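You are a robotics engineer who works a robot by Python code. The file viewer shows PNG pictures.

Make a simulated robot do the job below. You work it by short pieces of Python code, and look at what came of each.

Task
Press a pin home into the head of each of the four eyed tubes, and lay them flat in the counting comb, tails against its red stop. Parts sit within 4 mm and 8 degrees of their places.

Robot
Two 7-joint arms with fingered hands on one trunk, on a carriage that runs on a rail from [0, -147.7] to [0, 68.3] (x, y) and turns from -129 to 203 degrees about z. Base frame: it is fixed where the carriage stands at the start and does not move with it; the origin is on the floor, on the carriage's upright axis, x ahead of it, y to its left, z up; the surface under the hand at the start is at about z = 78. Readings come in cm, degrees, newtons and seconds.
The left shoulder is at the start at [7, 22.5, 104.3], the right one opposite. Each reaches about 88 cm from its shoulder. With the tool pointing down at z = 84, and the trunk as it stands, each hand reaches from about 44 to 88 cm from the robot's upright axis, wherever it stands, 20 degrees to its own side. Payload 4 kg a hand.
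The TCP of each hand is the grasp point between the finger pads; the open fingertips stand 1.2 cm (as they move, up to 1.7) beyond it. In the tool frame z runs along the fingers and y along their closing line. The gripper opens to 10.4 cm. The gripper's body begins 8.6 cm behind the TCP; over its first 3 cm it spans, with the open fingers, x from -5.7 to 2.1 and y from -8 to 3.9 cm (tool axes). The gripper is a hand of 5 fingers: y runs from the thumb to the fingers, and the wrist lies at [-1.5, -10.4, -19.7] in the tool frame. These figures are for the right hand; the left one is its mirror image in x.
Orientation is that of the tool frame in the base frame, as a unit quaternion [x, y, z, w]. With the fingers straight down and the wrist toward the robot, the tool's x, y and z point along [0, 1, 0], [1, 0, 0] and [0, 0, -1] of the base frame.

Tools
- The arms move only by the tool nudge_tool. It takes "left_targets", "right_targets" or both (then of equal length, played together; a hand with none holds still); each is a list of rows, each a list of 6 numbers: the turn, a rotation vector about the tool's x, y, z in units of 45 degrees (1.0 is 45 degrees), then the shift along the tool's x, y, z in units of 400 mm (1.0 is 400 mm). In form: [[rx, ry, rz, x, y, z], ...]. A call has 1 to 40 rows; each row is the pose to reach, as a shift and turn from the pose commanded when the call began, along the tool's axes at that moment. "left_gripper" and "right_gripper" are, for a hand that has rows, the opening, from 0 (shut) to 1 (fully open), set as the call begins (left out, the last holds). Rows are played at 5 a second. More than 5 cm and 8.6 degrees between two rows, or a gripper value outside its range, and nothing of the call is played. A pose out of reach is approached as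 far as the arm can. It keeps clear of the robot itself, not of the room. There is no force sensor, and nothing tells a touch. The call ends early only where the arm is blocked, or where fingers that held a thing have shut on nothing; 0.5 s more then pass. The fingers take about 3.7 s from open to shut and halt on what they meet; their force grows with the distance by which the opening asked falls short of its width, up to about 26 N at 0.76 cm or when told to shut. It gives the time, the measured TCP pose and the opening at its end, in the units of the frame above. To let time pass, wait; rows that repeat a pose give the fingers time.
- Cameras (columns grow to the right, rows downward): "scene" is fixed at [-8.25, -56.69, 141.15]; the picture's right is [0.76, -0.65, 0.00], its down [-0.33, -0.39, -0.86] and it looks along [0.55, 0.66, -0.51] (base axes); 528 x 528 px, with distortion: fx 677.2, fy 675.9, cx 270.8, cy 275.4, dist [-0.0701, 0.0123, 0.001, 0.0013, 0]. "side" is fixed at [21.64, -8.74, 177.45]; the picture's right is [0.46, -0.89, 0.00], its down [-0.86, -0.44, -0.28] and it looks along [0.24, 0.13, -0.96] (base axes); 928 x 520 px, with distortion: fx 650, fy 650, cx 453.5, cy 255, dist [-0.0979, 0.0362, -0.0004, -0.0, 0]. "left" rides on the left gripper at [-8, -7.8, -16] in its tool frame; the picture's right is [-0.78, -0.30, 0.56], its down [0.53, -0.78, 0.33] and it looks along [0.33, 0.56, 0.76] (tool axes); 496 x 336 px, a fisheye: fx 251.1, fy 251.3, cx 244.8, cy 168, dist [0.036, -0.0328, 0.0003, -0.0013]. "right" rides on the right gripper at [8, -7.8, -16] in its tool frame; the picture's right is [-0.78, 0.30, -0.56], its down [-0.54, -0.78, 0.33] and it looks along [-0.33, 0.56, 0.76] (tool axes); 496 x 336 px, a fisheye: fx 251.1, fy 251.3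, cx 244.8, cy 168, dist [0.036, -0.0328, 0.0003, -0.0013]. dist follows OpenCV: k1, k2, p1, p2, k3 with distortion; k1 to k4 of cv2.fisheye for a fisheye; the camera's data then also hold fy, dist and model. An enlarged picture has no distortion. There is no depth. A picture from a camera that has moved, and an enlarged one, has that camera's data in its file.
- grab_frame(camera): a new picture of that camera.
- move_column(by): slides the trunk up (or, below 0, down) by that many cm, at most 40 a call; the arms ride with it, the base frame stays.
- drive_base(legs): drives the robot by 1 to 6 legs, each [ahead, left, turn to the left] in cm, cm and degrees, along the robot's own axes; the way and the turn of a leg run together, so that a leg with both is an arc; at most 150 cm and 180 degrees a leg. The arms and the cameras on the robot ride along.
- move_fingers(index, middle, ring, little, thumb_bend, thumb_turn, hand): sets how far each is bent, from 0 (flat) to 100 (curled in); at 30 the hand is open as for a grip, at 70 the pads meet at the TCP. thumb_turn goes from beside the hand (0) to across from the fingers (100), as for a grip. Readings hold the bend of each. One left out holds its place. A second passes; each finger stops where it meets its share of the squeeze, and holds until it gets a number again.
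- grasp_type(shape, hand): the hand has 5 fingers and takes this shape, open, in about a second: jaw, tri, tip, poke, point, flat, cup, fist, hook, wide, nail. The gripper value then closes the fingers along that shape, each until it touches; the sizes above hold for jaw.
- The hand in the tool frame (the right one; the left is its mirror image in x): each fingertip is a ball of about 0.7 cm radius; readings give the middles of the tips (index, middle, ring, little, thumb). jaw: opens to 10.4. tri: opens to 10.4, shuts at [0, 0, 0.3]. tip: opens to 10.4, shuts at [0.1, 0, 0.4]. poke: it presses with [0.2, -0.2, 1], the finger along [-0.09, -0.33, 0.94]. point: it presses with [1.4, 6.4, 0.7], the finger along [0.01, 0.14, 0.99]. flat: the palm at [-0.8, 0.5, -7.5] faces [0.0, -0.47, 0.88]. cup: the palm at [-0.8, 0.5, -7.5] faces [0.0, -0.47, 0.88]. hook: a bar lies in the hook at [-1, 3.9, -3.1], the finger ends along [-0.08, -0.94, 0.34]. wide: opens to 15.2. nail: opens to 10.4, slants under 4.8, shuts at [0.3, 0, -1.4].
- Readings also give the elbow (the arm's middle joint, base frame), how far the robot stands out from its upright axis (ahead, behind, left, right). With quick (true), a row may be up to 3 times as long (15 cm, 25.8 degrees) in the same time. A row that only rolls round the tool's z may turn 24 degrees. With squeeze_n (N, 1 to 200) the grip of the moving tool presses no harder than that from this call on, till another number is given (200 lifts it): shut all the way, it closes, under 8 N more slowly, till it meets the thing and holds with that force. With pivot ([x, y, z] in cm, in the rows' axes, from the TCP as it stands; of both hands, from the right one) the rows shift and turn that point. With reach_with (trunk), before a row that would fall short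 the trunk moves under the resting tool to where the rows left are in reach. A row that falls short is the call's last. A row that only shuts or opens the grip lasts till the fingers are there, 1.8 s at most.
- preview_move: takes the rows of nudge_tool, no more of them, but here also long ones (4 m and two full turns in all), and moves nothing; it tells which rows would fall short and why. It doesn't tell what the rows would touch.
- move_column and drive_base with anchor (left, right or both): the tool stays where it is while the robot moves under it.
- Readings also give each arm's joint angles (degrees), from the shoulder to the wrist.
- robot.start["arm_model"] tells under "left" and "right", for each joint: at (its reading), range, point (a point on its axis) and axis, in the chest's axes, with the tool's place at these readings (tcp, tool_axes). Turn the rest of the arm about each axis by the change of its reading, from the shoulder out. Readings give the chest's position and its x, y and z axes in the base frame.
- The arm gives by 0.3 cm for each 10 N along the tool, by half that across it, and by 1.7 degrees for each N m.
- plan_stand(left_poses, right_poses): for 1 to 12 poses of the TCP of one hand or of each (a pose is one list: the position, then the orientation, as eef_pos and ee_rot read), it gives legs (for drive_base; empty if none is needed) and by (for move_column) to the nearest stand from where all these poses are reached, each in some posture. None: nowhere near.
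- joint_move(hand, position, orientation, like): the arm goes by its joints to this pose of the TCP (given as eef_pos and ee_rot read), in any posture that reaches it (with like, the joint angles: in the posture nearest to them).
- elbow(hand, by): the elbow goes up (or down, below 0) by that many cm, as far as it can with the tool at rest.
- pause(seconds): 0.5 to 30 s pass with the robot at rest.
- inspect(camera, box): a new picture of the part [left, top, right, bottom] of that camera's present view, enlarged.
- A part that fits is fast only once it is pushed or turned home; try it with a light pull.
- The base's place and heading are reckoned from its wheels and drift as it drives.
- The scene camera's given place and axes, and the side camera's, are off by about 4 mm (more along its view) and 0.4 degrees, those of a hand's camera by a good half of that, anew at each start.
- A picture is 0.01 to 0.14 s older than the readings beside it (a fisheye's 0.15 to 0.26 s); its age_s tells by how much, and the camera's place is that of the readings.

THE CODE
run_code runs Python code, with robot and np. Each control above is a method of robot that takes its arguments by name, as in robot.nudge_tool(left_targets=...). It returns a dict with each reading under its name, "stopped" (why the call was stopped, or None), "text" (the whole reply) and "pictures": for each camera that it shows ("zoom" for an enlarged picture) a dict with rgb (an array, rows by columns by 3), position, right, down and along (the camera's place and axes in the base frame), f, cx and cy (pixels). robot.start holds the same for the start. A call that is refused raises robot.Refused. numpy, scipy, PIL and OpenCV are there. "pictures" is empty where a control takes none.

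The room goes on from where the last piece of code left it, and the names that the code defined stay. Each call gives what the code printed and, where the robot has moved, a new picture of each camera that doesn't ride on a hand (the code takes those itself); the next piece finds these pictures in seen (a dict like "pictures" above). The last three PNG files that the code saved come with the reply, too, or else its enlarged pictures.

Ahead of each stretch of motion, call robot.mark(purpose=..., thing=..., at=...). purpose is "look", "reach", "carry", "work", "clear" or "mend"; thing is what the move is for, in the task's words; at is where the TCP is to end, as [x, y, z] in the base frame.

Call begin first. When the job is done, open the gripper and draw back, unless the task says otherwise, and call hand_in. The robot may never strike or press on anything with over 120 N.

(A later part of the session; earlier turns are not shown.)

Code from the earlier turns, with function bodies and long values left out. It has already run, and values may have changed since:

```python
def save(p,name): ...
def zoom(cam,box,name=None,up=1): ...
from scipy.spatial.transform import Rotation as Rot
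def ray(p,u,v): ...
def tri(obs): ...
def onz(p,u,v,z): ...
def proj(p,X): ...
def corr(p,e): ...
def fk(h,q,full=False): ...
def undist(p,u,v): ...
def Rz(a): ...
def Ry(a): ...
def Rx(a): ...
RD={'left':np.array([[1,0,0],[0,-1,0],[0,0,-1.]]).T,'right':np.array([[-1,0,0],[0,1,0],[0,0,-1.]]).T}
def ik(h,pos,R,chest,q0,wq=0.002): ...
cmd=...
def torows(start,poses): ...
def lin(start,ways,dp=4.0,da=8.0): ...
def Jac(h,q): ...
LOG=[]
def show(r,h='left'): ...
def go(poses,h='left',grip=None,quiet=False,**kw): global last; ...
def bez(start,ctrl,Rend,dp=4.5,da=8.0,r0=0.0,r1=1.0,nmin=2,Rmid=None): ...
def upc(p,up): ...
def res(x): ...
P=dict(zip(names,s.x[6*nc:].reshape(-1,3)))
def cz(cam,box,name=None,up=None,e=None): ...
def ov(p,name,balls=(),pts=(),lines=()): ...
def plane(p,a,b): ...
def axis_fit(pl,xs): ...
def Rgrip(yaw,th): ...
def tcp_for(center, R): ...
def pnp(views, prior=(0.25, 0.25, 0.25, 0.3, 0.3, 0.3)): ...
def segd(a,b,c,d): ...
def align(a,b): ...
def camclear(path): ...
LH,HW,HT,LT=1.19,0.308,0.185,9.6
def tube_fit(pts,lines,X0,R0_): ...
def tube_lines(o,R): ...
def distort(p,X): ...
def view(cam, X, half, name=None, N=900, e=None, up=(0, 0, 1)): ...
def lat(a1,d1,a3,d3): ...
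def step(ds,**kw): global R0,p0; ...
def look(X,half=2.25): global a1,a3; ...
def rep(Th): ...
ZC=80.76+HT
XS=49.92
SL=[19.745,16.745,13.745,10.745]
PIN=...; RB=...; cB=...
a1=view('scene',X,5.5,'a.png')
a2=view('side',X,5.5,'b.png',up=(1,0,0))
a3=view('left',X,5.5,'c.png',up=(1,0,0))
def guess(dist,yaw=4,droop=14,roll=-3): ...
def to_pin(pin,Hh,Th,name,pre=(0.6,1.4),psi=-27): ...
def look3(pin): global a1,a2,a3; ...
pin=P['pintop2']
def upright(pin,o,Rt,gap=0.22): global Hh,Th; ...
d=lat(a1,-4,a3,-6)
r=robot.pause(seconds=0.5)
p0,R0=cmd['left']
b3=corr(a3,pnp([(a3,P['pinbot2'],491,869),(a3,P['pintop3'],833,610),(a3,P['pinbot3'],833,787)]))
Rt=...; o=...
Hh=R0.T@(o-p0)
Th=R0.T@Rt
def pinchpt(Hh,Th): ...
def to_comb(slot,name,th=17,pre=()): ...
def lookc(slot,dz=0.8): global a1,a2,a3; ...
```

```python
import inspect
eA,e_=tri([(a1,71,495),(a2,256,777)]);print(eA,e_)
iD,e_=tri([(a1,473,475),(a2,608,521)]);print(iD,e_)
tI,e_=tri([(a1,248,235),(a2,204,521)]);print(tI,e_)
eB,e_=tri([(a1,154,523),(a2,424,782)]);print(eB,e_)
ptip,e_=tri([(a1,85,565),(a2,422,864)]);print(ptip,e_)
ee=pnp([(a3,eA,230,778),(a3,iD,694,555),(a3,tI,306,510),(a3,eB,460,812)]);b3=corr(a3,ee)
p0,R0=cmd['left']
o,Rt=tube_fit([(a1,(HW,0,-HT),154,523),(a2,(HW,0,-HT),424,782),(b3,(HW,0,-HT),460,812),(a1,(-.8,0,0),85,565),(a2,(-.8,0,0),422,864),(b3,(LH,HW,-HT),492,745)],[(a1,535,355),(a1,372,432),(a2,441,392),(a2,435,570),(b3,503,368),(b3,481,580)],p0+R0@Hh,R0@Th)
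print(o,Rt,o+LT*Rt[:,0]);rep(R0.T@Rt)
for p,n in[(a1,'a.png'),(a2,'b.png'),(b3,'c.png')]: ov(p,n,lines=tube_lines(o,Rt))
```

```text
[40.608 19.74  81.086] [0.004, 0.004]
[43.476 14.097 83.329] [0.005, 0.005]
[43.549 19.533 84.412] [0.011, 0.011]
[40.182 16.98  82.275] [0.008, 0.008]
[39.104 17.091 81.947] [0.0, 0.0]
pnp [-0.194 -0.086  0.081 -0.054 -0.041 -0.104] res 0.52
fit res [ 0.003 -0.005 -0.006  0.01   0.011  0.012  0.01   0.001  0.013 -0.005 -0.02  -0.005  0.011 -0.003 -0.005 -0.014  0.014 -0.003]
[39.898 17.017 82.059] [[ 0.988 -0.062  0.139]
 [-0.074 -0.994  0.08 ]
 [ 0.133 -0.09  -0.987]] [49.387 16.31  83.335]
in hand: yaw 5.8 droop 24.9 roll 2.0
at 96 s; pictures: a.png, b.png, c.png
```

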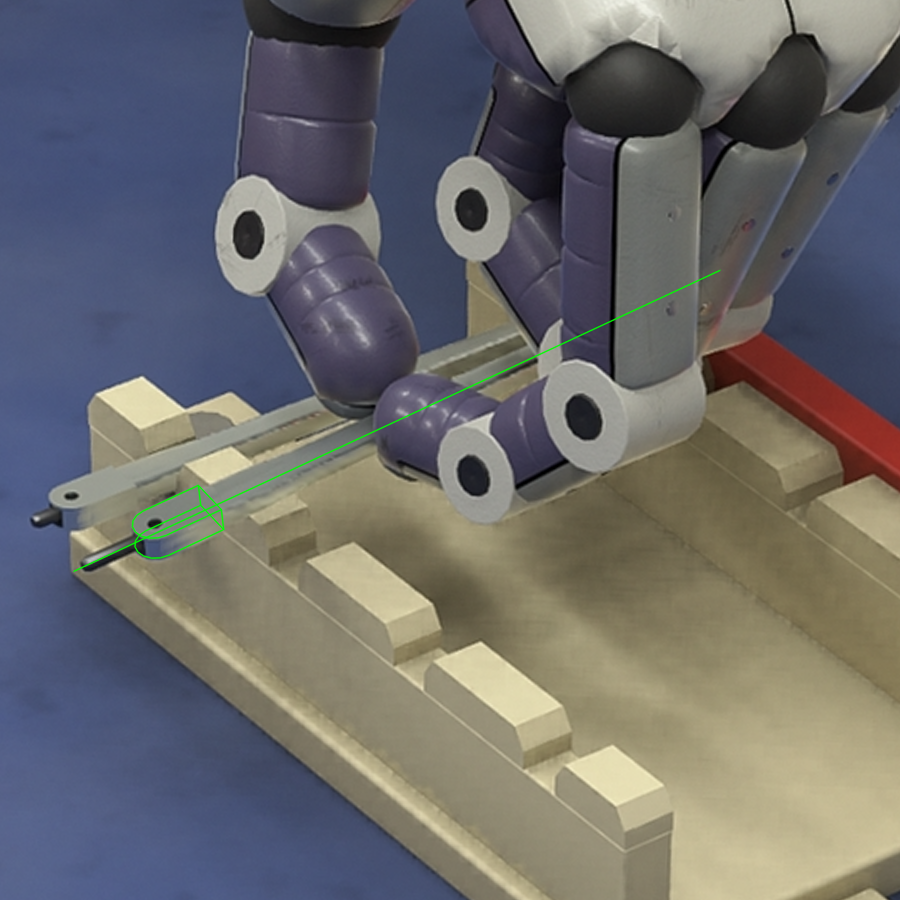

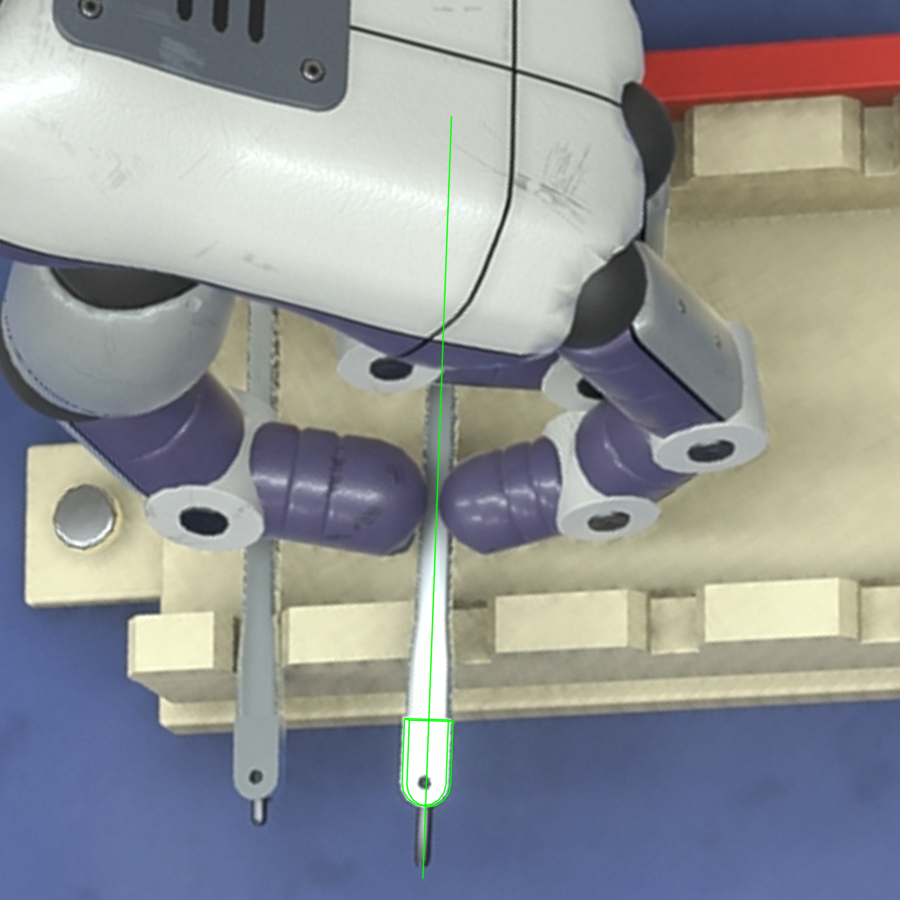

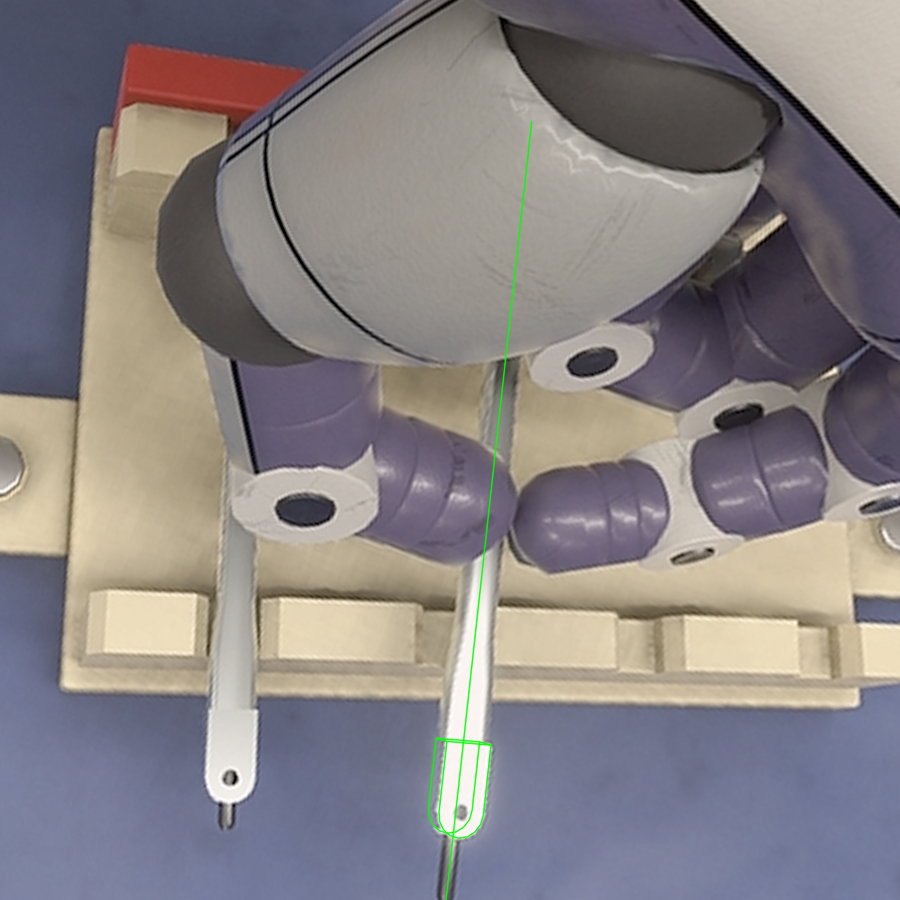

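```python
p0,R0=cmd['left'];Hh=R0.T@(o-p0);Th=R0.T@Rt
s,Pp=pinchpt(Hh,Th);print(s,Pp,p0+R0@Pp)
Rl=Ry(-7.0)@RD['left']@Th.T
print(Rl)
tg=np.array([XS-LT-0.35+s,SL[1],ZC+0.02])-Rl@Pp
print(tg,p0)
robot.mark(purpose='carry',thing='eyed tube into the counting comb',at=list(map(float,tg+[0.4,0,0])))
path=[(tg+[0,0,1.1],Rl),(tg+[0,0,0.65],Rl),(tg+[0,0,0.3],Rl),(tg+[0,0,0.12],Rl),(tg,Rl)]
go(path);robot.pause(seconds=0.5)
lookc(SL[1],0)
```

```text
3.9613231200016252 [-0.299 -0.213 -0.746] [43.814 16.725 82.586]
[[ 0.946  0.102 -0.308]
 [ 0.097 -0.995 -0.032]
 [-0.309  0.    -0.951]]
[44.006 16.538 80.163] [43.889 16.586 81.769]
t 96.9 stopped None pos [43.99, 16.59, 80.2] cmd [44.006 16.538 80.163] drot [-0.13 -0.05 -0.12]
  w 0.03 tips [[-0.42, 0.64, -1.3], [0.91, -0.27, -5.88], [-0.28, -0.95, -1.46]] q [21.6, 78.8, -49.2, 107.8, 114.3, -53.0, -52.6] elbow [29.57, 48.24, 110.88] chest [-0.04, 0.19, 118.01]
at 97 s; pictures: scene, side, a.png, b.png, c.png
```

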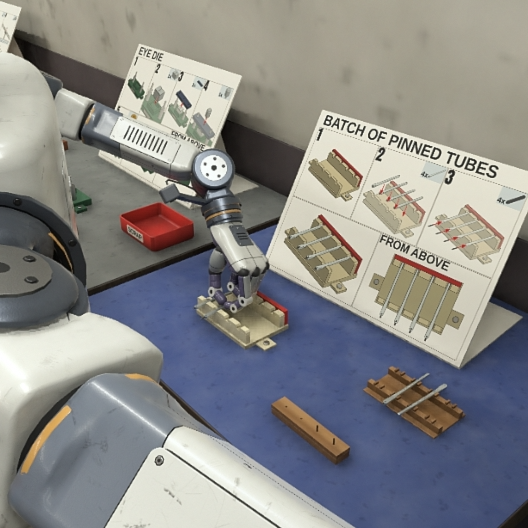

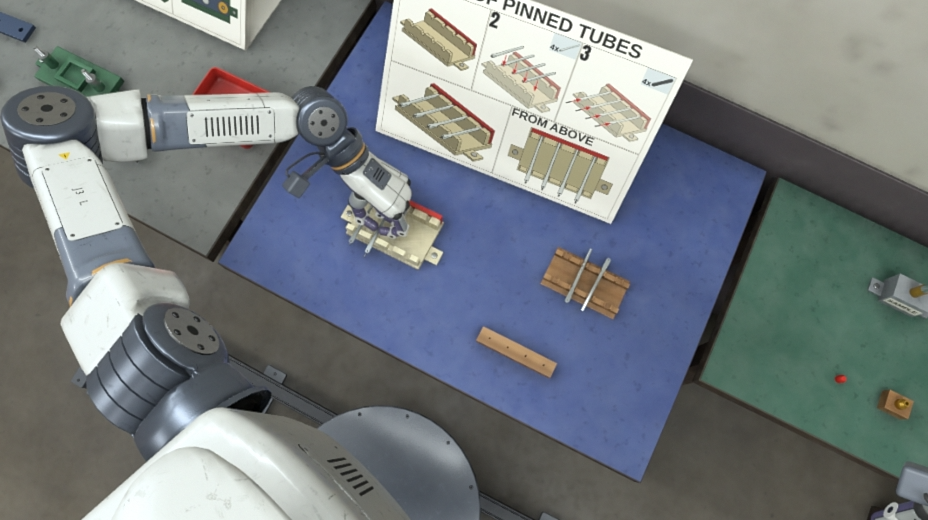

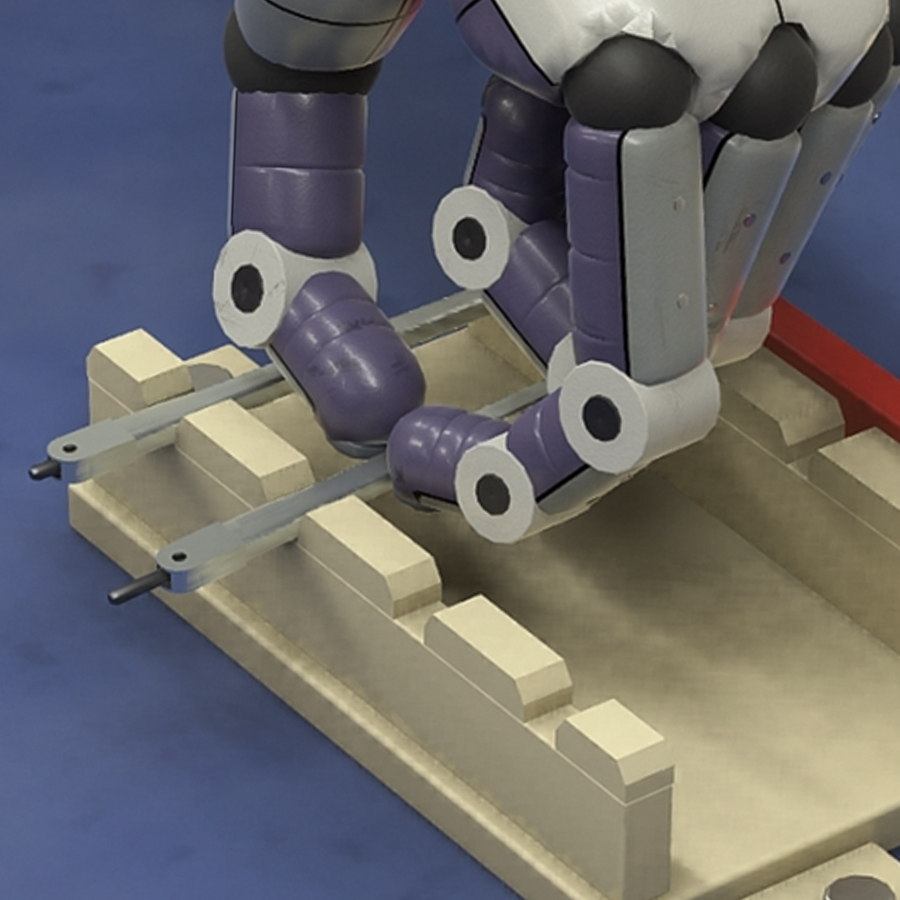

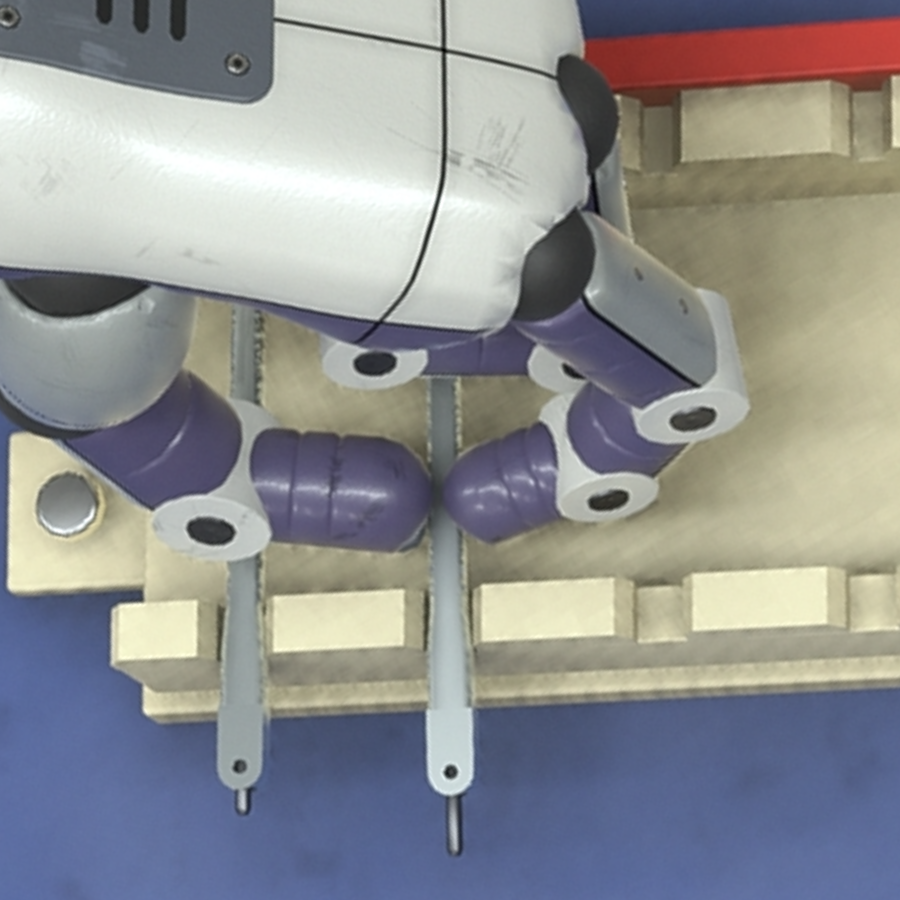

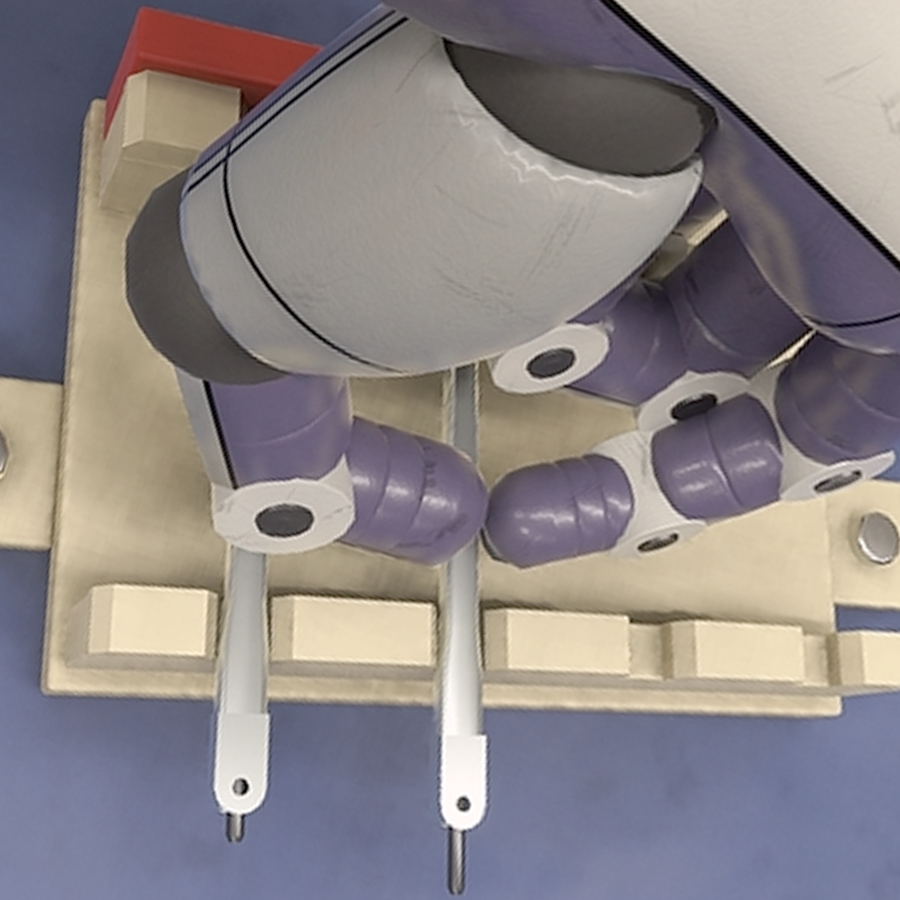

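```python
print(tri([(a1,69,448),(a2,240,766)]),tri([(a1,179,557),(a2,451,772)]))
o,Rt=tube_fit([(a1,(HW,0,-HT),179,557),(a2,(HW,0,-HT),451,772),(a1,(-.8,0,0),110,599),(a2,(-.8,0,0),455,854)],[(a1,525,402),(a1,365,476),(a2,444,390),(a2,448,560)],np.array([39.97,16.745,80.9]),RD['left'])
print(o,Rt[:,0],o+LT*Rt[:,0])
q=view('scene',[44.5,16.745,81],3.5);ov(q,'a.png',lines=tube_lines(o,Rt)[-1:])
```

```text
(array([40.613, 19.746, 81.071]), [0.011, 0.011]) (array([40.405, 16.723, 80.983]), [0.004, 0.004])
fit res [-0.004 -0.     0.003  0.017  0.024 -0.008 -0.013  0.003 -0.011  0.019  0.002 -0.003]
[40.096 16.745 80.789] [0.997 0.002 0.074] [49.669 16.769 81.5  ]
at 97 s; pictures: a.png
```

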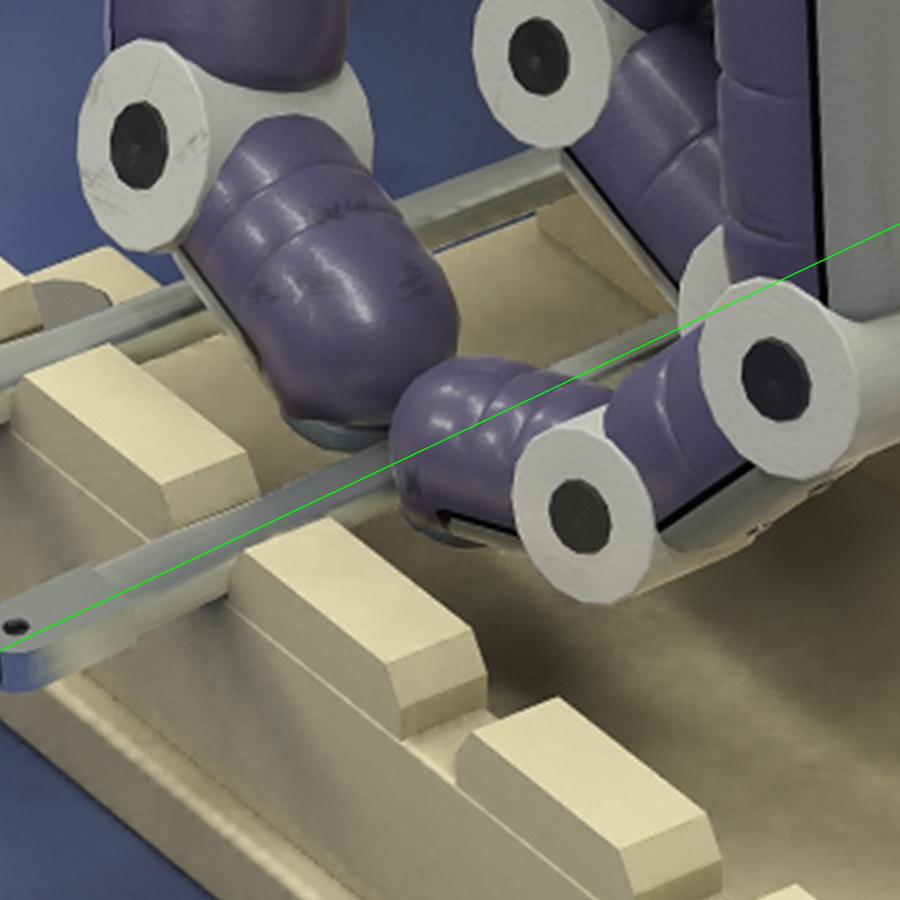

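```python
step([[0.04,0,-0.10],[0.14,0,-0.18],[0.28,0,-0.19]])
lookc(SL[1],0)
```

```text
t 98.3 stopped None pos [44.33, 16.48, 80.11] cmd [44.286 16.538 79.973] drot [-0.02 -0.06 -0.15]
  w 0.06 tips [[-0.42, 0.64, -1.3], [0.91, -0.27, -5.88], [-0.38, -1.07, -1.48]] q [21.9, 78.2, -49.2, 107.2, 114.0, -53.4, -52.6] elbow [29.2, 48.26, 110.78] chest [-0.09, 0.12, 118.1]
at 98 s; pictures: scene, side, a.png, b.png, c.png
```

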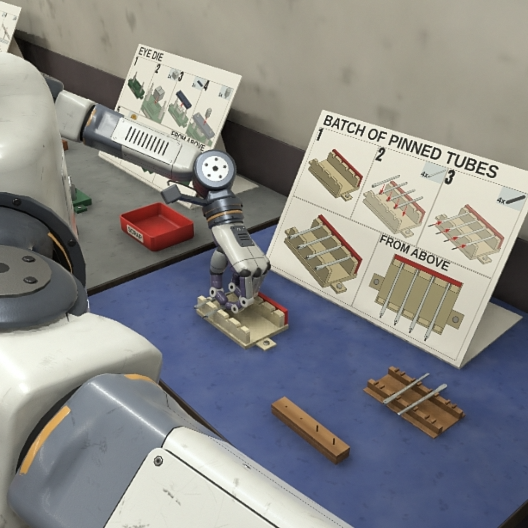

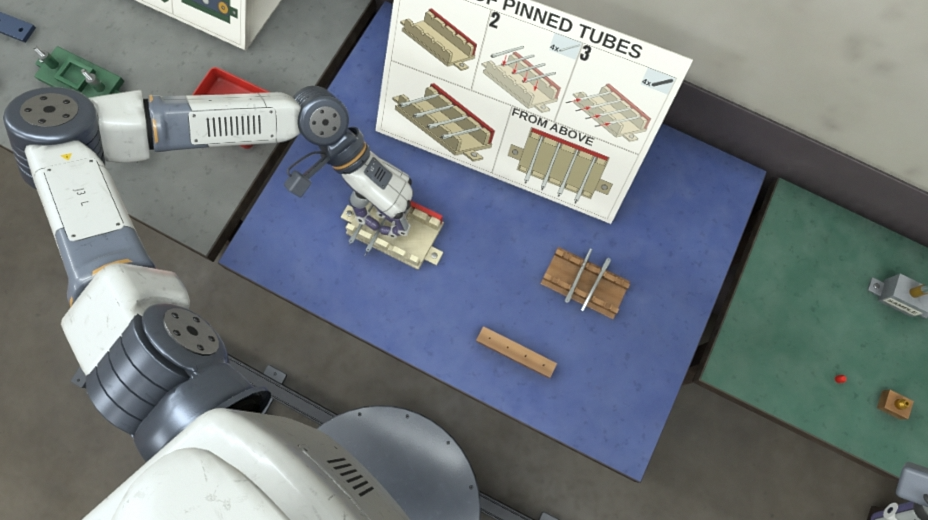

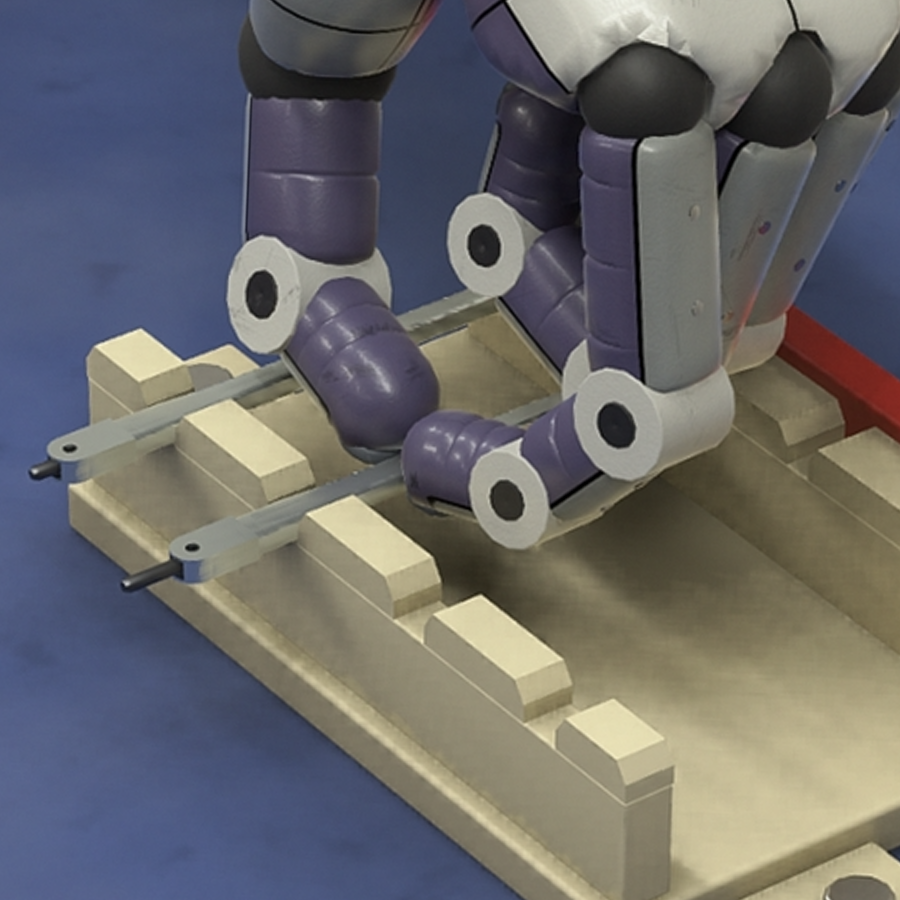

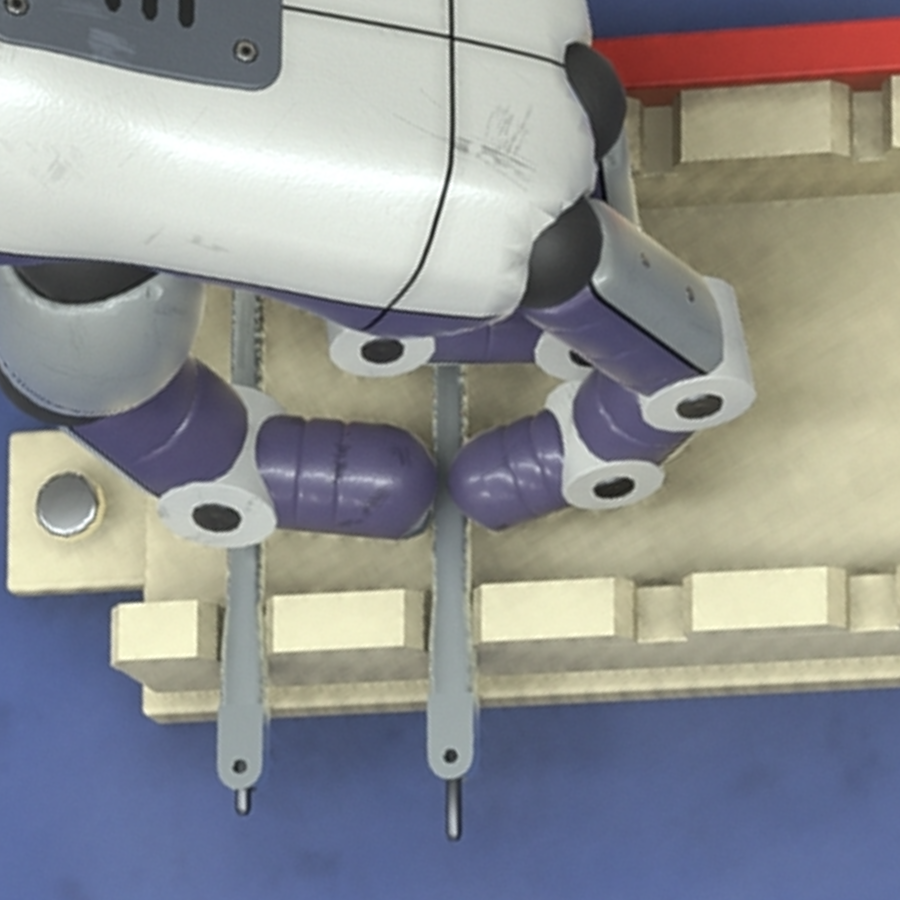

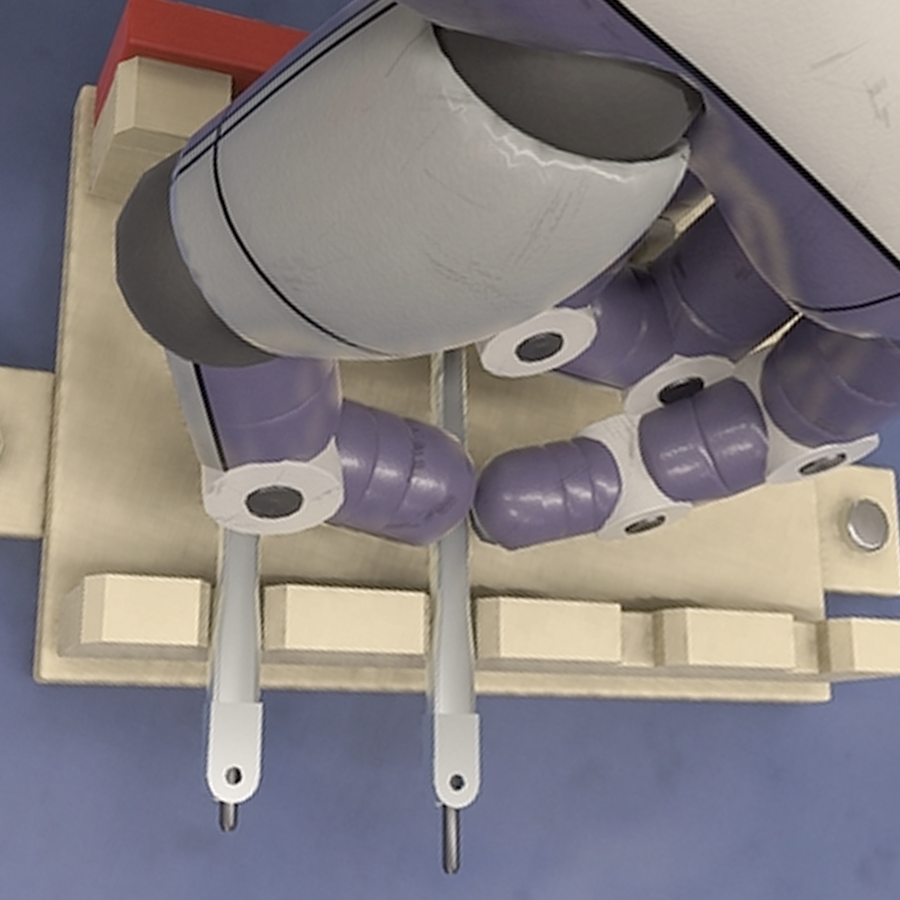

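```python
print(tri([(a1,192,548),(a2,450,756)]))
X=np.array([52,-15.6,79.7])
a1=view('scene',X,6.3,'a.png');a2=view('side',X,6.3,'b.png',up=(1,0,0))
```

```text
(array([40.619, 16.72 , 81.049]), [0.003, 0.003])
at 98 s; pictures: a.png, b.png
```

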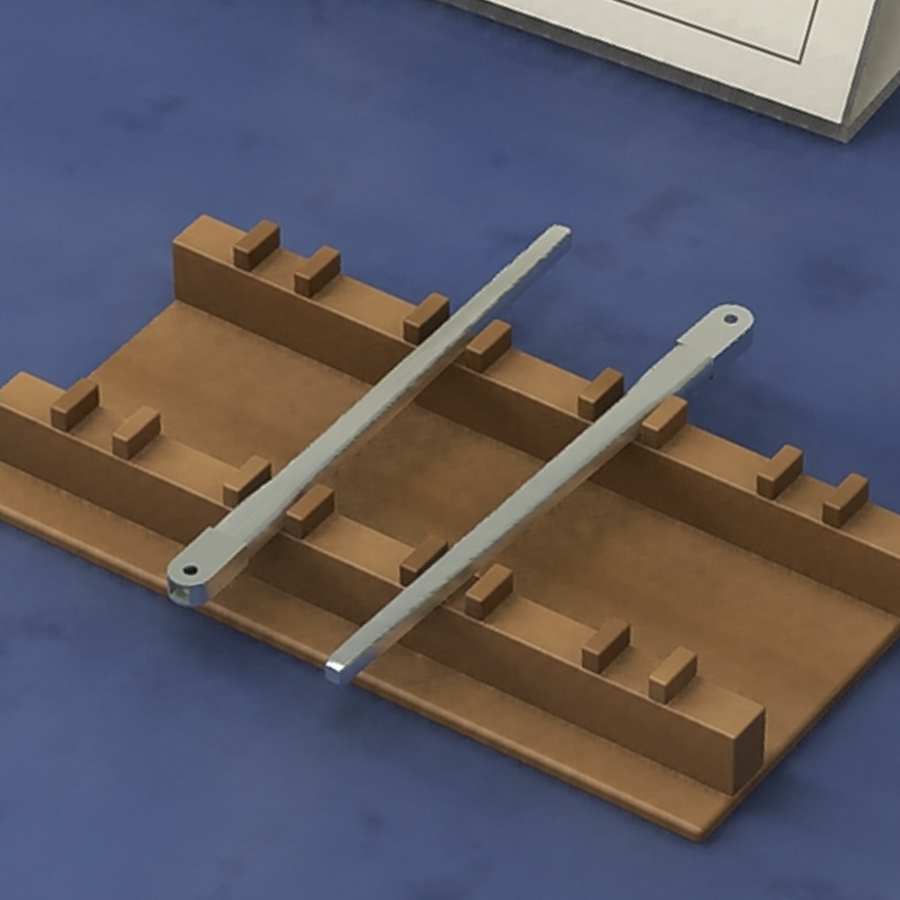

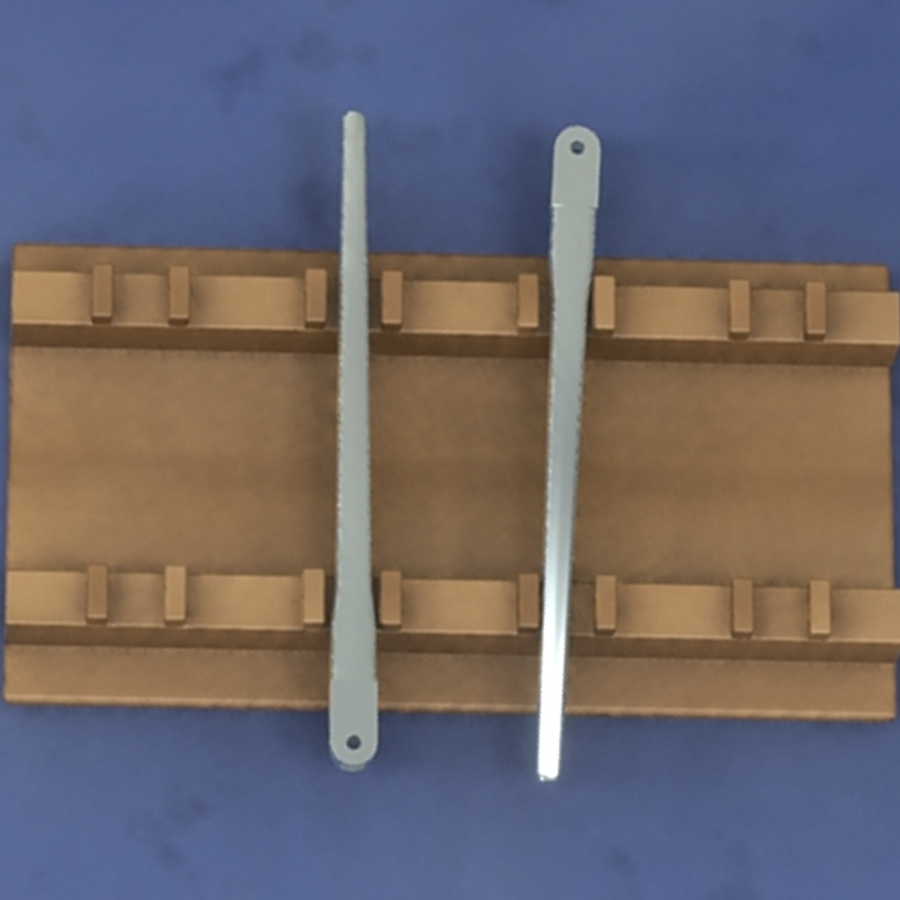

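```python
e2,_=tri([(a1,191,570),(a2,353,742)]);t2,_=tri([(a1,563,228),(a2,354,112)]);print(e2,t2)
e3,_=tri([(a1,731,319),(a2,577,148)]);t3,_=tri([(a1,333,665),(a2,548,777)]);print(e3,t3)
print({k:P[k] for k in P if k.startswith('rack') or k.startswith('pin')})
print(cB,PIN,RB)
for h,p,R,r in LOG[-16:]:
    print(r['t'],p,r['left_eef_pos'],np.degrees(Rot.from_matrix(R@RD['left'].T).as_rotvec()).round(1),r['left_width'],r['left_fingertips'][0],r['left_fingertips'][4])
```

```text
[ 47.699 -14.25   79.895] [ 56.932 -14.219  79.84 ]
[ 56.465 -17.395  79.897] [ 47.257 -16.945  79.85 ]
{'pinbot1': array([37.037, -6.226, 79.704]), 'pinbot2': array([37.024, -9.233, 79.704]), 'pinbot3': array([ 37.026, -12.233,  79.704]), 'pinbot4': array([ 37.024, -15.221,  79.705]), 'pinc1': array([38.231, -4.544, 79.703]), 'pinc2': array([35.831, -4.544, 79.704]), 'pinc3': array([ 35.812, -16.913,  79.703]), 'pinc4': array([ 38.196, -16.921,  79.702]), 'pintop1': array([37.026, -6.232, 80.701]), 'pintop2': array([37.018, -9.224, 80.7  ]), 'pintop3': array([ 37.013, -12.213,  80.7  ]), 'pintop4': array([ 37.011, -15.205,  80.7  ]), 'rackb1': array([ 48.651, -22.016,  78.279]), 'rackb2': array([48.643, -9.468, 78.27 ]), 'rackeye1': array([ 47.517, -11.229,  79.897]), 'rackeye2': array([ 47.712, -14.23 ,  79.897]), 'rackeye3': array([ 56.459, -17.232,  79.897]), 'rackeye4': array([ 47.706, -20.228,  79.897]), 'racktail1': array([ 56.766, -11.242,  79.752]), 'racktail2': array([ 56.964, -14.239,  79.768]), 'racktail3': array([ 47.238, -17.217,  79.727]), 'racktail4': array([ 56.952, -20.233,  79.74 ])}
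[ 51.767 -11.235  79.71 ] [-0.33  0.05 -1.48] [[ 0.996  0.    -0.087]
 [-0.008 -0.996 -0.087]
 [-0.087  0.087 -0.992]]
67.6 [44.794 19.513 80.148] [44.73, 19.46, 80.11] [ 6.7 11.2  4.7] 0.03 [-0.41, 0.55, -1.38] [-0.25, -1.18, -1.52]
69.4 [44.794 19.513 80.148] [44.77, 19.39, 80.15] [ 6.7 11.2  4.7] 1.54 [-0.28, 1.55, -1.39] [-0.3, -1.6, -1.47]
73.0 [ 51.967 -11.316  79.958] [51.94, -11.28, 80.0] [-5.   5.  -0.2] 1.53 [-0.28, 1.55, -1.39] [-0.3, -1.6, -1.47]
74.3 [ 52.017 -11.316  78.648] [51.87, -11.34, 78.54] [-5.   5.  -0.2] 1.54 [-0.28, 1.55, -1.39] [-0.3, -1.6, -1.47]
75.6 [ 52.017 -11.316  78.648] [51.82, -11.39, 78.53] [-5.   5.  -0.2] 0.2 [-0.41, 0.6, -1.35] [-0.33, -1.08, -1.59]
79.5 [37.786 -9.842 86.106] [37.75, -9.87, 86.16] [-20.8 -73.6 -19.9] 0.13 [-0.41, 0.6, -1.35] [-0.22, -0.98, -1.49]
81.2 [37.592 -9.756 85.314] [37.67, -9.82, 85.28] [-17.9 -63.  -20.8] 0.13 [-0.41, 0.6, -1.35] [-0.31, -1.04, -1.5]
82.9 [37.594 -9.844 84.734] [37.66, -9.8, 84.7] [-17.9 -63.  -20.8] 0.13 [-0.41, 0.6, -1.35] [-0.34, -1.01, -1.52]
84.3 [37.512 -9.793 84.334] [37.49, -9.79, 84.41] [-17.9 -63.  -20.8] 0.13 [-0.41, 0.6, -1.35] [-0.34, -1.01, -1.52]
85.8 [37.559 -9.786 83.964] [37.46, -9.86, 84.04] [-17.9 -63.  -20.8] 0.13 [-0.41, 0.6, -1.35] [-0.14, -1.06, -1.51]
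87.6 [37.593 -9.78  83.644] [37.49, -9.78, 83.74] [-17.9 -63.  -20.8] 0.0 [-0.42, 0.64, -1.3] [-0.29, -1.03, -1.43]
89.2 [37.6   -9.743 84.304] [37.62, -9.7, 84.22] [-17.9 -63.  -20.8] 0.0 [-0.42, 0.64, -1.3] [-0.36, -1.0, -1.51]
90.6 [37.6   -9.743 84.704] [37.57, -9.71, 84.66] [-17.9 -63.  -20.8] 0.0 [-0.42, 0.64, -1.3] [-0.28, -1.07, -1.44]
95.0 [43.889 16.586 81.769] [43.85, 16.55, 81.75] [ 4.7 16.9  3. ] 0.01 [-0.42, 0.64, -1.3] [-0.34, -1.13, -1.53]
96.9 [44.006 16.538 80.163] [43.99, 16.59, 80.2] [-0.9 18.   5.8] 0.03 [-0.42, 0.64, -1.3] [-0.28, -0.95, -1.46]
98.3 [44.286 16.538 79.973] [44.33, 16.48, 80.11] [-0.9 18.   5.8] 0.06 [-0.42, 0.64, -1.3] [-0.38, -1.07, -1.48]
at 98 s; pictures: none, as the robot has not moved
```

```python
p0,R0=cmd['left']
robot.mark(purpose='clear',thing='eyed tube in the counting comb',at=list(map(float,p0+[0,0,3])))
go([(p0+[0,0,0.08],R0)],grip=0.14)
cB=np.array([51.95,-14.235,79.71]);tgt=cB+[0,0,1.75]-RB@PIN
p0,R0=cmd['left']
path=bez(cmd['left'],[p0+[0,0,4],p0+[0,0,4.5],tgt+[0,0,5],tgt],RB,r0=.2,r1=.9)
print(np.round([p for p,R in path],1).tolist())
robot.mark(purpose='reach',thing='third eyed tube',at=list(map(float,tgt-[0,0,1.35])))
go(path);robot.pause(seconds=0.5)
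X=cB+[0,0,1.0]
a1=view('scene',X,4.5,'a.png');a2=view('side',X,4.5,'b.png',up=(1,0,0));a3=view('left',X,4.5,'c.png',up=(1,0,0))
```

```text
t 99.6 stopped None pos [44.27, 16.62, 79.98] cmd [44.286 16.538 80.053] drot [-0.02 -0.04 -0.14]
  w 1.42 tips [[-0.25, 1.51, -1.26], [0.84, -0.4, -4.82], [-0.28, -1.49, -1.51]] q [21.8, 78.3, -49.2, 107.1, 114.1, -53.4, -52.7] elbow [29.58, 48.39, 110.68] chest [-0.04, 0.13, 118.09]
[[44.3, 16.5, 80.5], [44.3, 16.5, 81.1], [44.3, 16.3, 81.8], [44.5, 15.8, 82.4], [44.7, 14.8, 83.0], [45.2, 13.0, 83.5], [45.9, 10.4, 83.8], [46.7, 6.9, 84.0], [47.8, 2.8, 83.9], [48.9, -1.5, 83.7], [50.0, -5.7, 83.3], [50.9, -9.2, 82.7], [51.5, -11.9, 82.0], [51.9, -13.5, 81.2], [52.1, -14.2, 80.5], [52.1, -14.3, 80.0]]
t 103.3 stopped None pos [52.15, -14.49, 79.85] cmd [ 52.15  -14.316  79.958] drot [ 0.18  0.16 -0.03]
  w 1.42 tips [[-0.25, 1.51, -1.26], [0.93, -0.29, -4.84], [-0.28, -1.49, -1.51]] q [46.6, 31.1, -59.1, 88.1, 77.5, -57.1, -29.2] elbow [40.98, 26.27, 98.33] chest [-0.05, -0.02, 118.01]
at 104 s; pictures: scene, side, a.png, b.png, c.png
```

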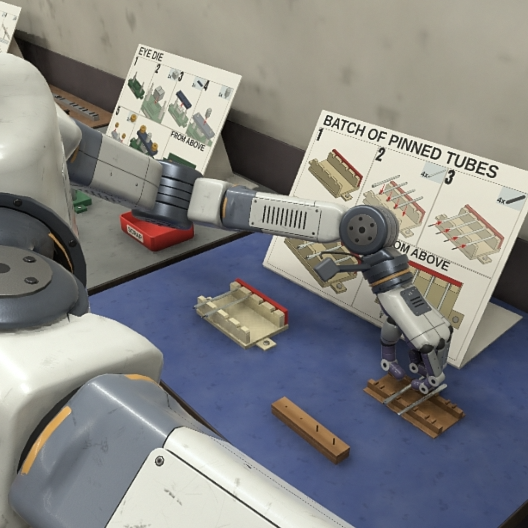

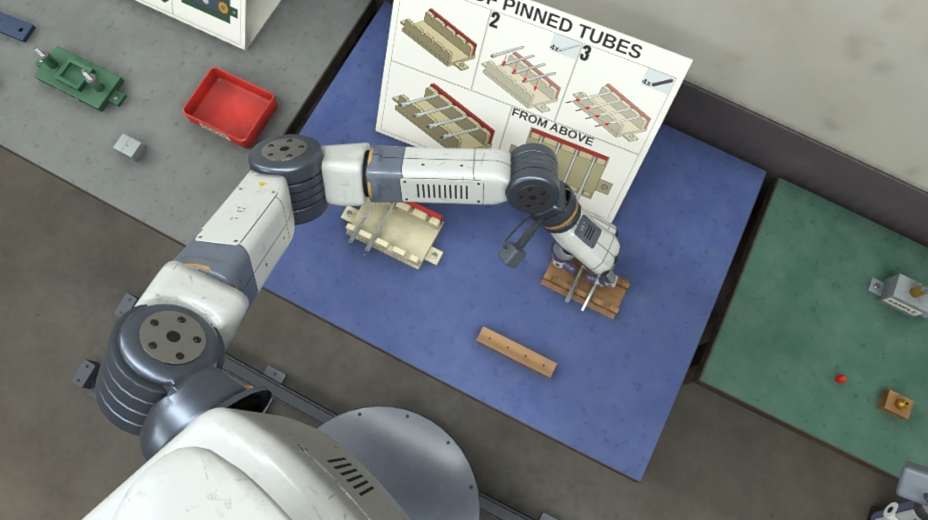

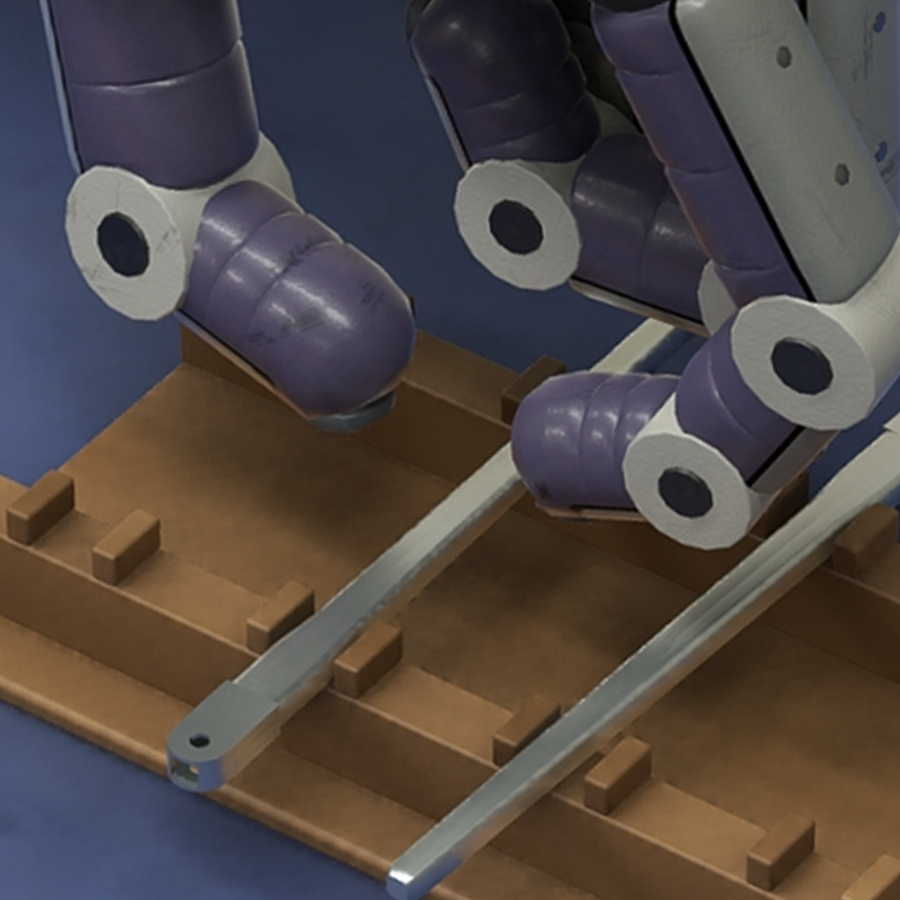

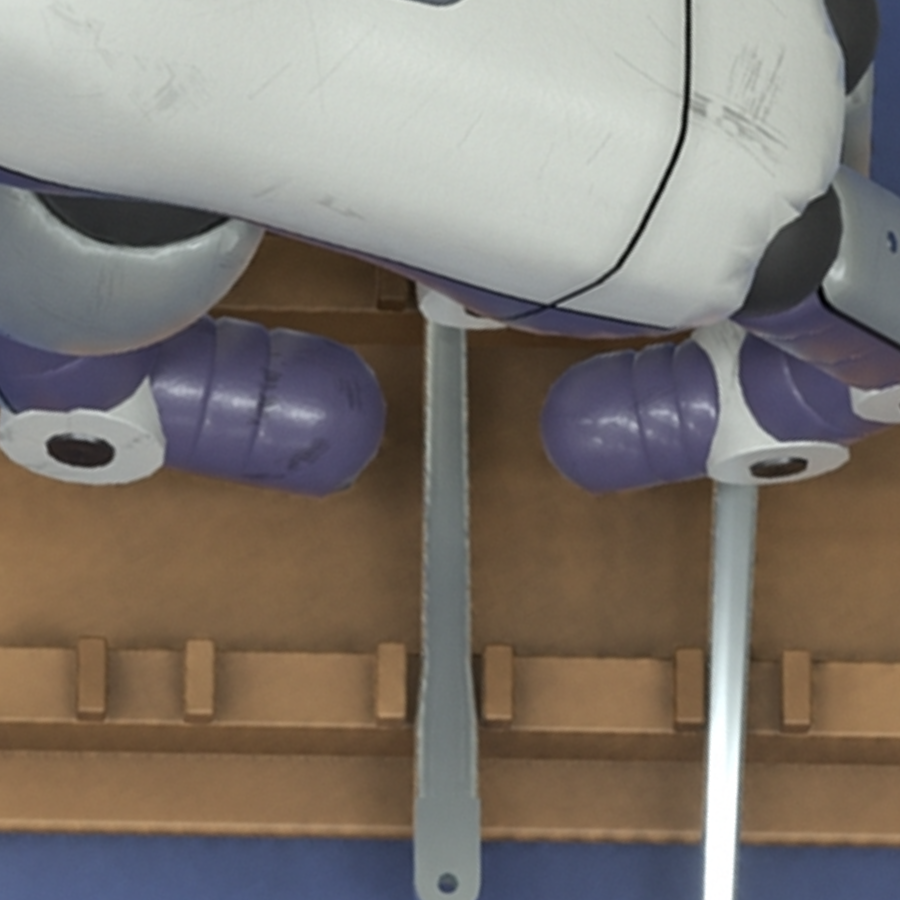

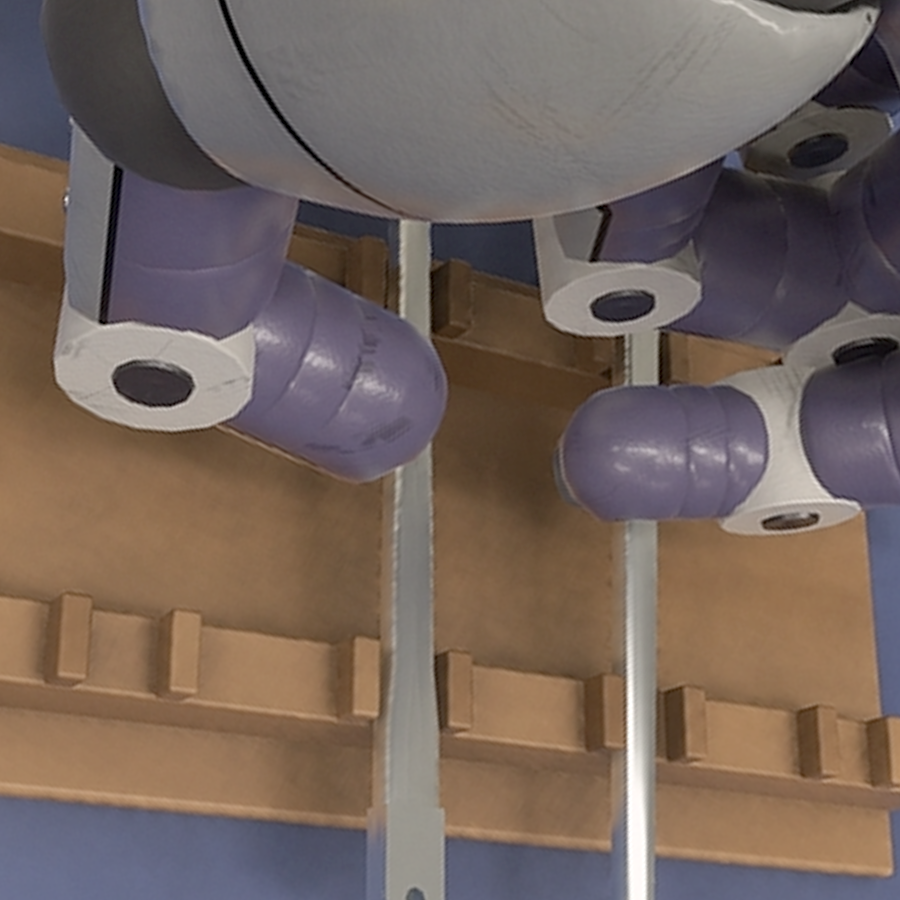

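```python
bt,e1=tri([(a1,336,337),(a2,305,414)]);bi,e2_=tri([(a1,580,440),(a2,610,424)]);print(bt,e1,bi,e2_,(bt+bi)/2)
print(tri([(a1,686,491),(a2,778,466)]))
ov(a1,'a.png',balls=[(bt,.8),(bi,.69)]);ov(a2,'b.png',balls=[(bt,.8),(bi,.69)])
q=view('side',[45,17,81],6.3,'c.png',up=(1,0,0))
```

```text
[ 52.08  -12.748  81.387] [0.007, 0.007] [ 51.989 -15.779  81.544] [0.002, 0.002] [ 52.035 -14.264  81.465]
(array([ 51.431, -17.408,  82.043]), [0.008, 0.008])
at 104 s; pictures: a.png, b.png, c.png
```

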